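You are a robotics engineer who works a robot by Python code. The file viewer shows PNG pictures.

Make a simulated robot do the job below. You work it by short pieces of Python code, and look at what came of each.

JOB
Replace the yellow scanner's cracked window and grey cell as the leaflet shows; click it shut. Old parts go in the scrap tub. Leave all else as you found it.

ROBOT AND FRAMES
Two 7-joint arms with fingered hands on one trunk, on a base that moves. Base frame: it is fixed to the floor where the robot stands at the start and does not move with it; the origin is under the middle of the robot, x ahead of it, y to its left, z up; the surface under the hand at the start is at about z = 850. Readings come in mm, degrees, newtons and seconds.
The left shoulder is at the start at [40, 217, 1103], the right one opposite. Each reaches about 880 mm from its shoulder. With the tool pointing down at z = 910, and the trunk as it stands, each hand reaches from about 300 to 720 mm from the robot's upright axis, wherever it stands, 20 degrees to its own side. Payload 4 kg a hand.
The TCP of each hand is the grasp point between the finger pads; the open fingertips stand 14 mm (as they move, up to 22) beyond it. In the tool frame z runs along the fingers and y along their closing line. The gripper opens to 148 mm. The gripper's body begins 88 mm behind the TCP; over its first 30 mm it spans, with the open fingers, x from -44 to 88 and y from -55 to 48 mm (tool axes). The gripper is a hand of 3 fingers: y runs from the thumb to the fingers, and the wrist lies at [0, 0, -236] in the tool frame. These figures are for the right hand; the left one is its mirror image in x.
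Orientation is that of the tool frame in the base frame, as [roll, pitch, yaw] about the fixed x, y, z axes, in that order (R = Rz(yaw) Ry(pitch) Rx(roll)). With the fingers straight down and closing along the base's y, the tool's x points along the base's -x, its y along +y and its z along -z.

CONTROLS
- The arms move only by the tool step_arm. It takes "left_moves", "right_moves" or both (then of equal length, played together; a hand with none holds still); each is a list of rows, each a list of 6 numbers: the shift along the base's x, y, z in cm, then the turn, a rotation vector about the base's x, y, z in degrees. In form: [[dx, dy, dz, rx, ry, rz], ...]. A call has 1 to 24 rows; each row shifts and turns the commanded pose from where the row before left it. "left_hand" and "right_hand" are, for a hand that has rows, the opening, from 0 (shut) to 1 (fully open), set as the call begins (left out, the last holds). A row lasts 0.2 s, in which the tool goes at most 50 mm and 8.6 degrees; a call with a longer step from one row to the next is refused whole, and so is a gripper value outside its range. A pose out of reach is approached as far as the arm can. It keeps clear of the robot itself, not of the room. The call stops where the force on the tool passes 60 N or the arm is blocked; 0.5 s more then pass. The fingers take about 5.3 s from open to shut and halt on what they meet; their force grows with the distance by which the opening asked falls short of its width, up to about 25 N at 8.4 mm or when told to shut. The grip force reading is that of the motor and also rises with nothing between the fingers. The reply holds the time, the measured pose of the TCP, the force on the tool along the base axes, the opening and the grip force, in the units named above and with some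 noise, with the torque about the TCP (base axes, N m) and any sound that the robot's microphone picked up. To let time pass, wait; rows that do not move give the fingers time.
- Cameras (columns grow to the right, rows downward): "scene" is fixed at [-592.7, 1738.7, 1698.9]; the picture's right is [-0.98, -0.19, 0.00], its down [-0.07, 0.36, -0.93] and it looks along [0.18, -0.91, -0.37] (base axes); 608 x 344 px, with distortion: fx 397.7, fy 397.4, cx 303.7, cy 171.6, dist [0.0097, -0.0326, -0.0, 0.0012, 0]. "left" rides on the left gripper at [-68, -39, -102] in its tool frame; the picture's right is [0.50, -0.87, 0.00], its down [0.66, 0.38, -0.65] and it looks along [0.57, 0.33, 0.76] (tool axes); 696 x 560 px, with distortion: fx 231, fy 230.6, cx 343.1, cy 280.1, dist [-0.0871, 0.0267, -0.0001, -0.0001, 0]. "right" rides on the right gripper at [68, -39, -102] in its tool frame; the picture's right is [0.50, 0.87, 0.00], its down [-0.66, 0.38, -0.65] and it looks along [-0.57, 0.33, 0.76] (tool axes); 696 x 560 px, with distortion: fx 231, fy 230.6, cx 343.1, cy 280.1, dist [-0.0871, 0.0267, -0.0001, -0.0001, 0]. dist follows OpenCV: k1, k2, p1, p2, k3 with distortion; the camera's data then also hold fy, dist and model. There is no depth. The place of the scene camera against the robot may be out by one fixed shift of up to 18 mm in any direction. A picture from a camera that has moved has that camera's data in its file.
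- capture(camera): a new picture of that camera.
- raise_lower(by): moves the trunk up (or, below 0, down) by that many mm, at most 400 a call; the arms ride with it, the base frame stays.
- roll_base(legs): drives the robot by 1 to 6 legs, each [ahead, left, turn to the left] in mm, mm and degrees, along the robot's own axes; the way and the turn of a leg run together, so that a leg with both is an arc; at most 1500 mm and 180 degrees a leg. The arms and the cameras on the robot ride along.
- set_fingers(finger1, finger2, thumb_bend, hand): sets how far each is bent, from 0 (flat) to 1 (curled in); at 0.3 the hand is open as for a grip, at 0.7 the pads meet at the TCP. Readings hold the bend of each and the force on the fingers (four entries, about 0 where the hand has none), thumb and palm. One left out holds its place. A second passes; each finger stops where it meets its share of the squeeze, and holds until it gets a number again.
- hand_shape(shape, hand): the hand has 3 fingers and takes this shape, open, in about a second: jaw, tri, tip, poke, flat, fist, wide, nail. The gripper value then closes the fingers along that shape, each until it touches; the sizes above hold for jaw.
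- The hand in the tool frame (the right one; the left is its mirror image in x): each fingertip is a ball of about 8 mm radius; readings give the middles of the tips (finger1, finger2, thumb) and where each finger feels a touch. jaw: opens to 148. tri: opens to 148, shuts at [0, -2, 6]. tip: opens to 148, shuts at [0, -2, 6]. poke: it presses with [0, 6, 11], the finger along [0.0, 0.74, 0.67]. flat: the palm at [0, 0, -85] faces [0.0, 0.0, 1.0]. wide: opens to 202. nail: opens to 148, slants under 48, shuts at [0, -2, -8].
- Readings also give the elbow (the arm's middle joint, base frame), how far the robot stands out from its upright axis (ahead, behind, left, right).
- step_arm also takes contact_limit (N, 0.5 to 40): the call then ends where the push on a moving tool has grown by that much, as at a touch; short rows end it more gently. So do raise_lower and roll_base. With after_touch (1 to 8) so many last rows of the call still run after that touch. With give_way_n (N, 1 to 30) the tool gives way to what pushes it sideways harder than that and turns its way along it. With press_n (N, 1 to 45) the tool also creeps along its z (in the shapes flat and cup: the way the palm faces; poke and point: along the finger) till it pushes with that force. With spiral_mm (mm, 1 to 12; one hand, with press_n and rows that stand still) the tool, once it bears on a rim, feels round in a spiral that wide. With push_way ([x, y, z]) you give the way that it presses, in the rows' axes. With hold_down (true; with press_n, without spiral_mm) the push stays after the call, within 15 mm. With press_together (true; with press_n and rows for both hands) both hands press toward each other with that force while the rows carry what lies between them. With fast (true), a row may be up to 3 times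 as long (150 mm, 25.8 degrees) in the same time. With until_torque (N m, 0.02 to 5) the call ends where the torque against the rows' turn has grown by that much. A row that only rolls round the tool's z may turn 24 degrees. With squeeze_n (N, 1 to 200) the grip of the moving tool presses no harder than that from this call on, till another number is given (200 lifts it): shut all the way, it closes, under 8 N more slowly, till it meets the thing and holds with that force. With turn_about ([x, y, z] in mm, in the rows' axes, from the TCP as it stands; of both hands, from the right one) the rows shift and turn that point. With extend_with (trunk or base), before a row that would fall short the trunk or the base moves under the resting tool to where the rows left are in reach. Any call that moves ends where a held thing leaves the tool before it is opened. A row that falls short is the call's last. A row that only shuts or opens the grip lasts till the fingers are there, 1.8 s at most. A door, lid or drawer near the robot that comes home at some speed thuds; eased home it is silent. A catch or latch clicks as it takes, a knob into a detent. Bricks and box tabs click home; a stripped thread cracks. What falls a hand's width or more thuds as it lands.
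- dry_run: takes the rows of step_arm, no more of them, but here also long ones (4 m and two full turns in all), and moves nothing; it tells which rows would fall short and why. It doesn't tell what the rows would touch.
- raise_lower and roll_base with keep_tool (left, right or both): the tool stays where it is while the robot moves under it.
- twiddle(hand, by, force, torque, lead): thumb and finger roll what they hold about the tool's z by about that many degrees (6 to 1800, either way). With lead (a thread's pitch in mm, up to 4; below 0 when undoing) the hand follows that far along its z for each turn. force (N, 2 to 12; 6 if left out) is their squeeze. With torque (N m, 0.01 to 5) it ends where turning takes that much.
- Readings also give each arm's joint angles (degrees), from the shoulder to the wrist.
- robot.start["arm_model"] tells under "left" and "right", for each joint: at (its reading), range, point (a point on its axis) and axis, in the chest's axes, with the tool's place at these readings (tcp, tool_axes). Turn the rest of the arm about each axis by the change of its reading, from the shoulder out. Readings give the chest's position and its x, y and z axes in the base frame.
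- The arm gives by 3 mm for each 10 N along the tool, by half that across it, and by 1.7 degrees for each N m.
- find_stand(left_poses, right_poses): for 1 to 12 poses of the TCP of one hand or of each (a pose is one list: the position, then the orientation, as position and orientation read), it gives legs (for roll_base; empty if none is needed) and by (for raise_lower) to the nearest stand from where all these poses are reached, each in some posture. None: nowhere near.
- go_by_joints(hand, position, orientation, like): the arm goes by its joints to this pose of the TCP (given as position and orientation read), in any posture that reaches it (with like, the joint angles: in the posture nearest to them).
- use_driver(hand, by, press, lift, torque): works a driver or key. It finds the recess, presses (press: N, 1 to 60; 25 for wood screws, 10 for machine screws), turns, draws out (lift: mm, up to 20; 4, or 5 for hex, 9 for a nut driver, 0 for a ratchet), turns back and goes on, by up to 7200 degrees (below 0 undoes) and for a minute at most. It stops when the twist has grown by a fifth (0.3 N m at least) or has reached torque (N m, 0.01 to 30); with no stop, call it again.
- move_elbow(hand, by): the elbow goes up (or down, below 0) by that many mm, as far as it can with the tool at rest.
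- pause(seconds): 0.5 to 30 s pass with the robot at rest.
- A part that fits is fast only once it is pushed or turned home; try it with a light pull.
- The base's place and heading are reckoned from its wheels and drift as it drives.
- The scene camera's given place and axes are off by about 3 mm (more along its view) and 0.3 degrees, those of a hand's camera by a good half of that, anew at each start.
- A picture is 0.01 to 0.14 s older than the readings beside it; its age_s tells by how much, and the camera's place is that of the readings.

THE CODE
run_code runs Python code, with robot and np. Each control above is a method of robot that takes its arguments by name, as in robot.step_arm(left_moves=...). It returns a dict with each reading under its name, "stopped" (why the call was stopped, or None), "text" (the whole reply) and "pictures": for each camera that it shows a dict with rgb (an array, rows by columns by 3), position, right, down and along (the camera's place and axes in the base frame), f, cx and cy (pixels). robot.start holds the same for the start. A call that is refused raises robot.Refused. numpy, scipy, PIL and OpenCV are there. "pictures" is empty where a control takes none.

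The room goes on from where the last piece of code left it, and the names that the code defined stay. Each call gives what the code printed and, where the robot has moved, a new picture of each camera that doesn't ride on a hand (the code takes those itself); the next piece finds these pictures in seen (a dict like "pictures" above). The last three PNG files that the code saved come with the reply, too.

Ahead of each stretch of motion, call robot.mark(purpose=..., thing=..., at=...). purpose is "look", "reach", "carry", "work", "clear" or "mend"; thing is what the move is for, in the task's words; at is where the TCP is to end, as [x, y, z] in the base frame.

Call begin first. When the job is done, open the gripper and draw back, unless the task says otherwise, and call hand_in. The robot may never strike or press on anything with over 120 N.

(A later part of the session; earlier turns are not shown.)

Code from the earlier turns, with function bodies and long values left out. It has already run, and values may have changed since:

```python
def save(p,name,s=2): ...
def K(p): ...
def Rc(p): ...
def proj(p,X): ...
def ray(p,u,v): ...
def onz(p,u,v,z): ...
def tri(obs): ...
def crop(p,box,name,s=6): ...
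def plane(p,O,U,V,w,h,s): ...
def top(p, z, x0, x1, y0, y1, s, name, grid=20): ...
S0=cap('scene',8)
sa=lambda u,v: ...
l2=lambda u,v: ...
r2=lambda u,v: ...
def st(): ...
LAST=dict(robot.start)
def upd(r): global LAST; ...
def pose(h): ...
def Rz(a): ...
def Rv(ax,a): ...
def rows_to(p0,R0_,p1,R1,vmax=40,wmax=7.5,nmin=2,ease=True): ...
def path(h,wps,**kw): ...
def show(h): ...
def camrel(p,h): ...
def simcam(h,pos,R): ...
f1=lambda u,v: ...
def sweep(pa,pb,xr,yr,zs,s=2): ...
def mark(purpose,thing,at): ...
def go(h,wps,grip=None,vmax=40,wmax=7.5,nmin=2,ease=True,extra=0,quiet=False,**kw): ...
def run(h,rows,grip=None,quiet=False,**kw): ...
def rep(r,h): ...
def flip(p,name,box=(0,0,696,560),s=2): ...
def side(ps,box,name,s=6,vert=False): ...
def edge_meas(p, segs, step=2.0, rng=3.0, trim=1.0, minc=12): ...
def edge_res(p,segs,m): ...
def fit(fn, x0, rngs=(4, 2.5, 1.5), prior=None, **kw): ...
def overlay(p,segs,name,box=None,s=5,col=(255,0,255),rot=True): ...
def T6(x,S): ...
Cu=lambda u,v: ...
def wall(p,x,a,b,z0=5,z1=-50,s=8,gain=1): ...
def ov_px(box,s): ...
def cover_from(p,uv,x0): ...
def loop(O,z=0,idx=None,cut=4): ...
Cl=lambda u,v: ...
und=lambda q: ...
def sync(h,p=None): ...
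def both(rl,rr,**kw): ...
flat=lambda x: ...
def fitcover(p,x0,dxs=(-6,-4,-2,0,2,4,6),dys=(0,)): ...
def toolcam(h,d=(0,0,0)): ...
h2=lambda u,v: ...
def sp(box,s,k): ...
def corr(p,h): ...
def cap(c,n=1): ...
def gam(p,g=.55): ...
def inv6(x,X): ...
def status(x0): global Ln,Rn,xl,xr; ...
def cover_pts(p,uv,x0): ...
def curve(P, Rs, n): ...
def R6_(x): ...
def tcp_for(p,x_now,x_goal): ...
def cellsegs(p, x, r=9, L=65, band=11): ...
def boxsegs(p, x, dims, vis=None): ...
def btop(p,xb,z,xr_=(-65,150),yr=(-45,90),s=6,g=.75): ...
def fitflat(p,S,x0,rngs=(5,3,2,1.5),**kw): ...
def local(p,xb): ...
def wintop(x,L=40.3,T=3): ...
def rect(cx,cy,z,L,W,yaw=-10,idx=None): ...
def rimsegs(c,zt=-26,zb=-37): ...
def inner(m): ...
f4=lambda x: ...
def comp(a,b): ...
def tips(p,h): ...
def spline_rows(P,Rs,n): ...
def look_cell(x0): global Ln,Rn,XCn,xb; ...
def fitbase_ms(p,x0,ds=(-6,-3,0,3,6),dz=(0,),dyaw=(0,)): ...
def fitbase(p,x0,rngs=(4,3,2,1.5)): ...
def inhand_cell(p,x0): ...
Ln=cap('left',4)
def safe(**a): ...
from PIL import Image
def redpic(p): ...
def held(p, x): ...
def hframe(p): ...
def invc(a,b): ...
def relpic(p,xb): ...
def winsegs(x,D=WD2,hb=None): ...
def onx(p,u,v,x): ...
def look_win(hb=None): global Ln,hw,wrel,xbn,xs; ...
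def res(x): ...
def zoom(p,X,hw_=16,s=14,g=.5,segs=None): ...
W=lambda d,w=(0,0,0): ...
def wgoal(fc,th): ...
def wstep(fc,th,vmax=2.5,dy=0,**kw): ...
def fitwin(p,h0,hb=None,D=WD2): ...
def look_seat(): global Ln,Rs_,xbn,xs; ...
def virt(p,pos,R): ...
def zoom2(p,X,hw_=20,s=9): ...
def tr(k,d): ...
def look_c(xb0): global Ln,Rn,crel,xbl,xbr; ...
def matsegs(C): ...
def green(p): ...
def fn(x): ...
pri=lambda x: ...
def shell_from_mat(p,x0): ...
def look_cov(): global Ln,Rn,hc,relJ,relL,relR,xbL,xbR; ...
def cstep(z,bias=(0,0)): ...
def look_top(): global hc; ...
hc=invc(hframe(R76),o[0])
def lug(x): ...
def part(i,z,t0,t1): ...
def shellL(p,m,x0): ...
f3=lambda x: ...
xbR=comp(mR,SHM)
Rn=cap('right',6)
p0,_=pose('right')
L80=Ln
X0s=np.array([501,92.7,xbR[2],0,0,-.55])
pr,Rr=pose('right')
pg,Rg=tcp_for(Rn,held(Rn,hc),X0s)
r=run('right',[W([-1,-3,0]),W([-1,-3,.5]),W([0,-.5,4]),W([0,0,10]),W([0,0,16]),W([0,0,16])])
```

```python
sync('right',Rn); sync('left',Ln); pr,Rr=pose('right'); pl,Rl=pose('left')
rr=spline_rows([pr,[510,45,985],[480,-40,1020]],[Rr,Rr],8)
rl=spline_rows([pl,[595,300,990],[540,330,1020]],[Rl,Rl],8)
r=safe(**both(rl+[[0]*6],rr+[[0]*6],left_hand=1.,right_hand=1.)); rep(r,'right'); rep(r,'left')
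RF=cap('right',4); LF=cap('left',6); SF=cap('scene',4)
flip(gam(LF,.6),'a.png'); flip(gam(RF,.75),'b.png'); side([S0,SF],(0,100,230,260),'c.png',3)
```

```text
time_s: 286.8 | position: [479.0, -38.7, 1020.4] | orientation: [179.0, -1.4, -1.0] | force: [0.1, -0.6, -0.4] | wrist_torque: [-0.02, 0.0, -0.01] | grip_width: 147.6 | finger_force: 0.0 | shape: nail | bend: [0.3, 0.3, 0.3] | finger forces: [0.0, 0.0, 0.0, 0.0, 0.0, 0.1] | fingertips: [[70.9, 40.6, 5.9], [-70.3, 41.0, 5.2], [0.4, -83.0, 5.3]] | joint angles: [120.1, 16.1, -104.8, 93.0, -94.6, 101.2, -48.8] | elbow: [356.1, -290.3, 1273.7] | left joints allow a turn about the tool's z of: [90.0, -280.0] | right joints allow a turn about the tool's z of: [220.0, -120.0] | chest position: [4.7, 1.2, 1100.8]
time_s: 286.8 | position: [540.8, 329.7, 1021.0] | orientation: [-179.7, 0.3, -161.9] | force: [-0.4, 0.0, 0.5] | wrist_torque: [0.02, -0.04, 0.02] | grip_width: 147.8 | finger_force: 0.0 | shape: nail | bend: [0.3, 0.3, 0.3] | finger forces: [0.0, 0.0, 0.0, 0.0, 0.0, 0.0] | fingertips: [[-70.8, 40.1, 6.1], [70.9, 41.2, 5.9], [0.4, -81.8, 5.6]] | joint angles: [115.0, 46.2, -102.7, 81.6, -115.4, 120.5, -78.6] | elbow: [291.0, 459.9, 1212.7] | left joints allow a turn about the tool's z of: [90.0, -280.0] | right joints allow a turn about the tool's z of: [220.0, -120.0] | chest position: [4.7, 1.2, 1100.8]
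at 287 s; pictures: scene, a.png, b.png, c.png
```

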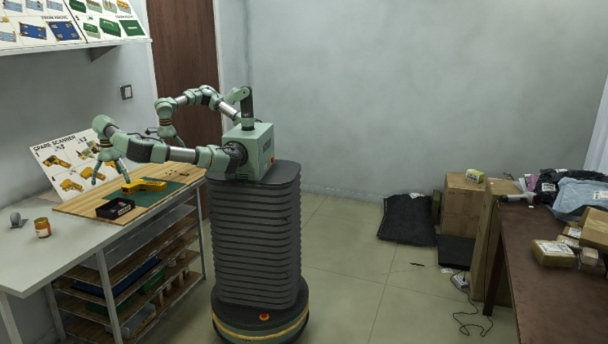

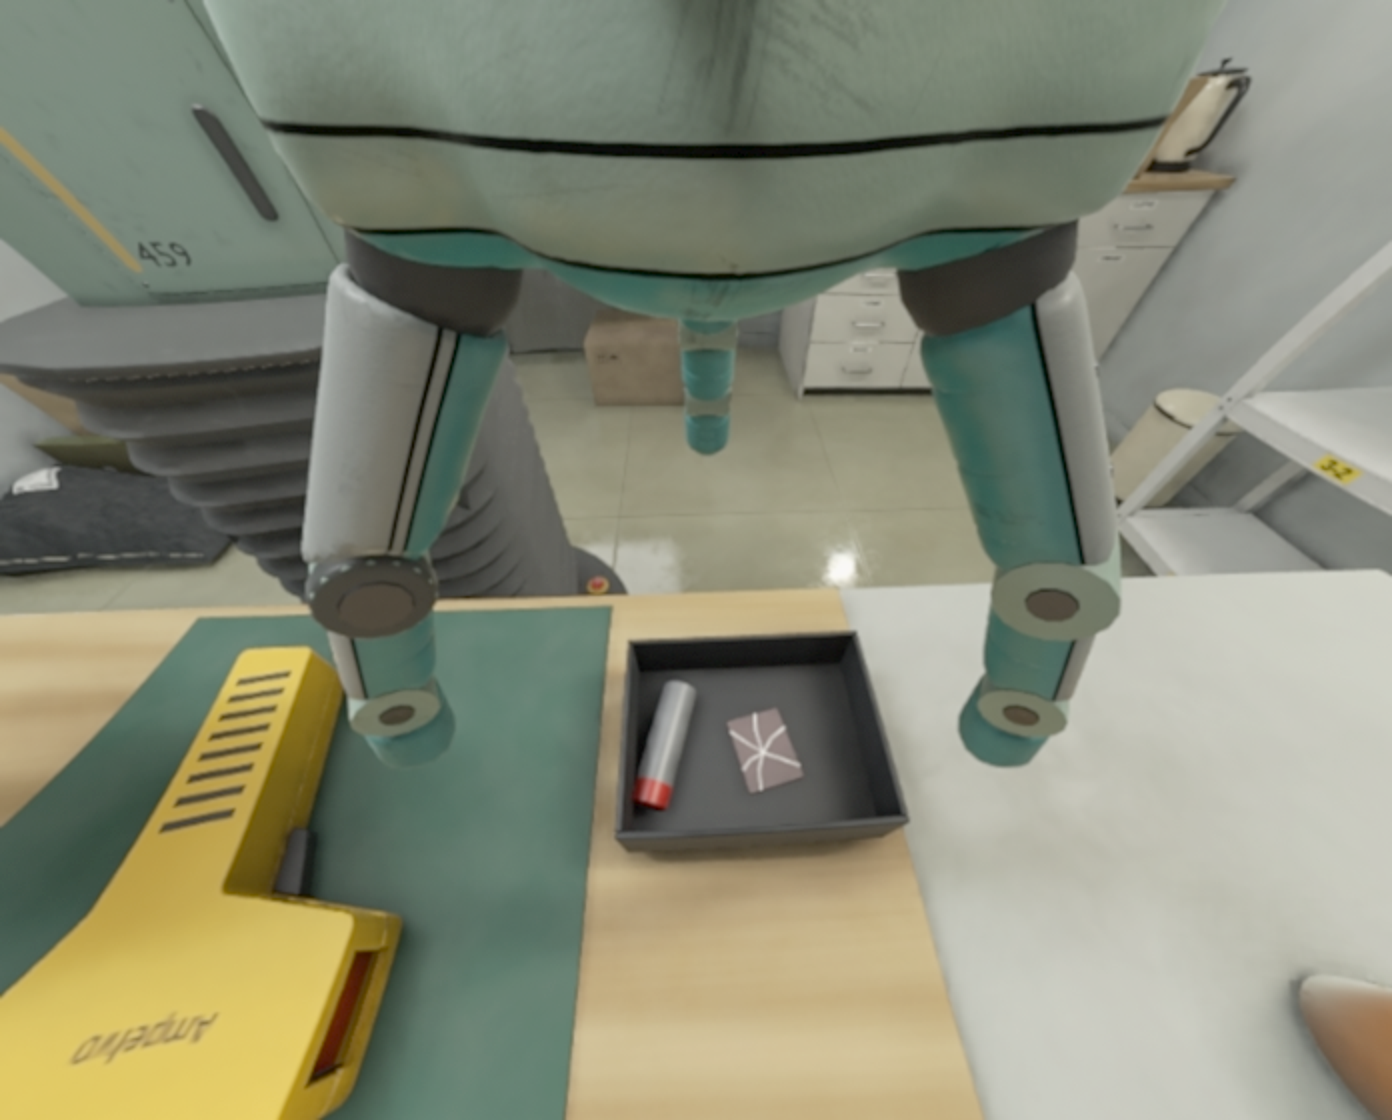

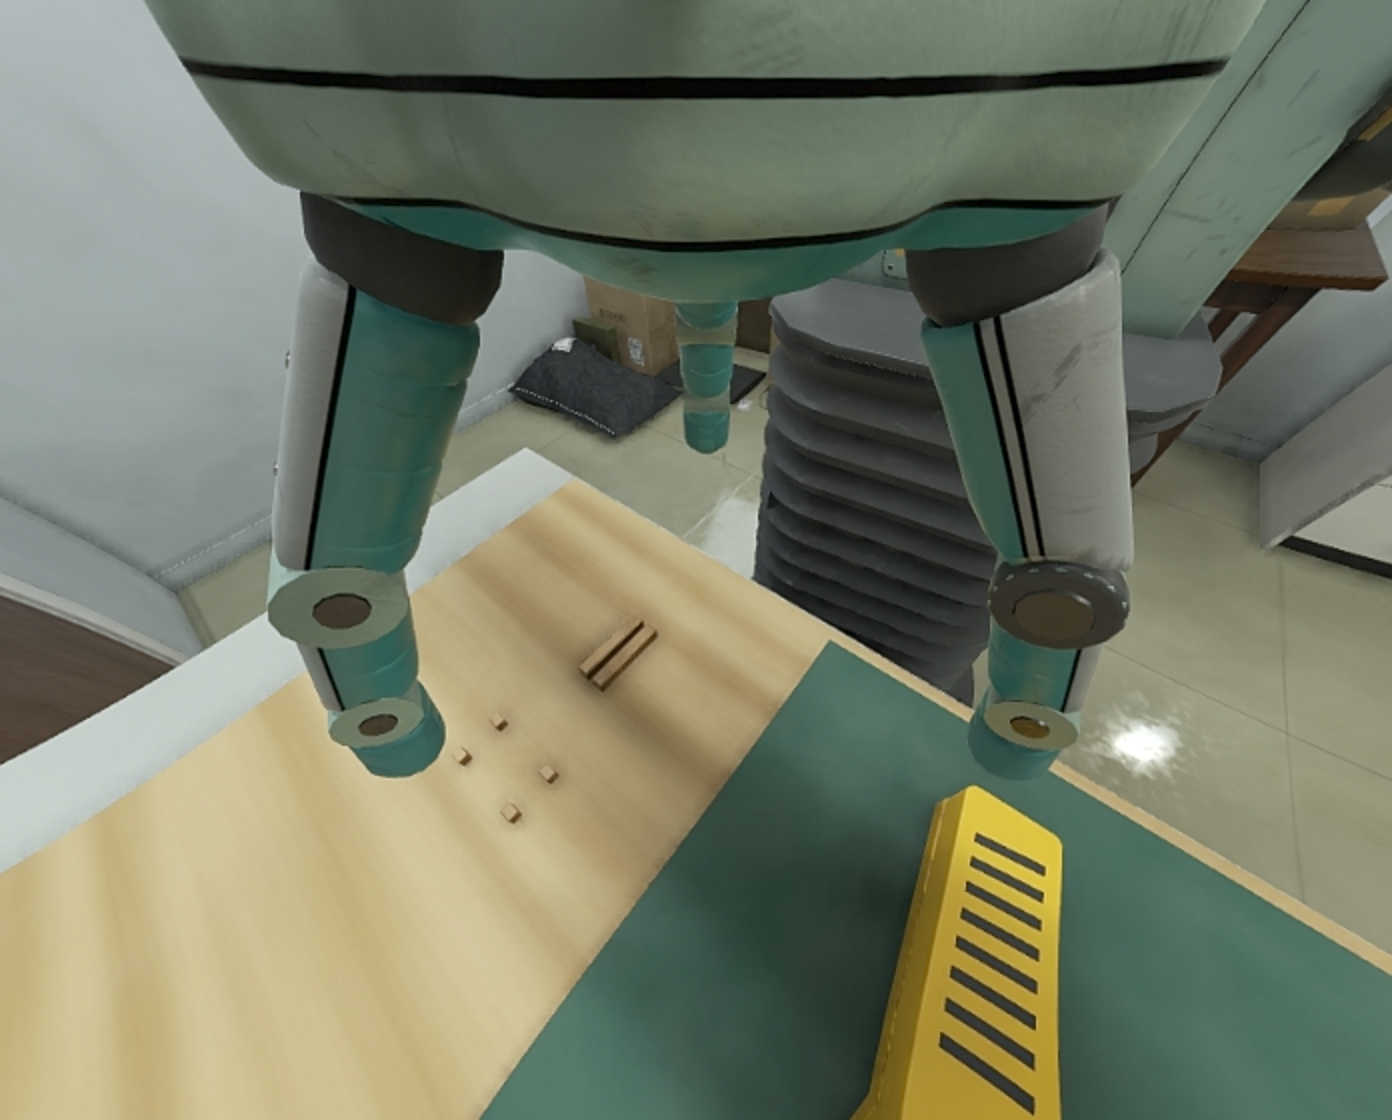

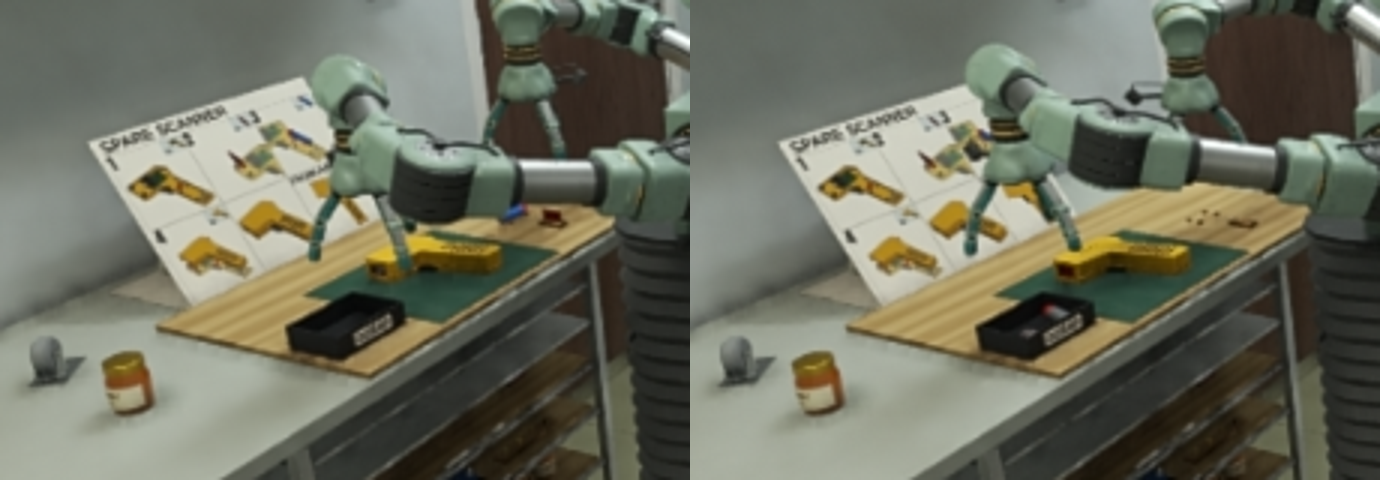

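Request:
hand_in()

```text
Handed in.
```

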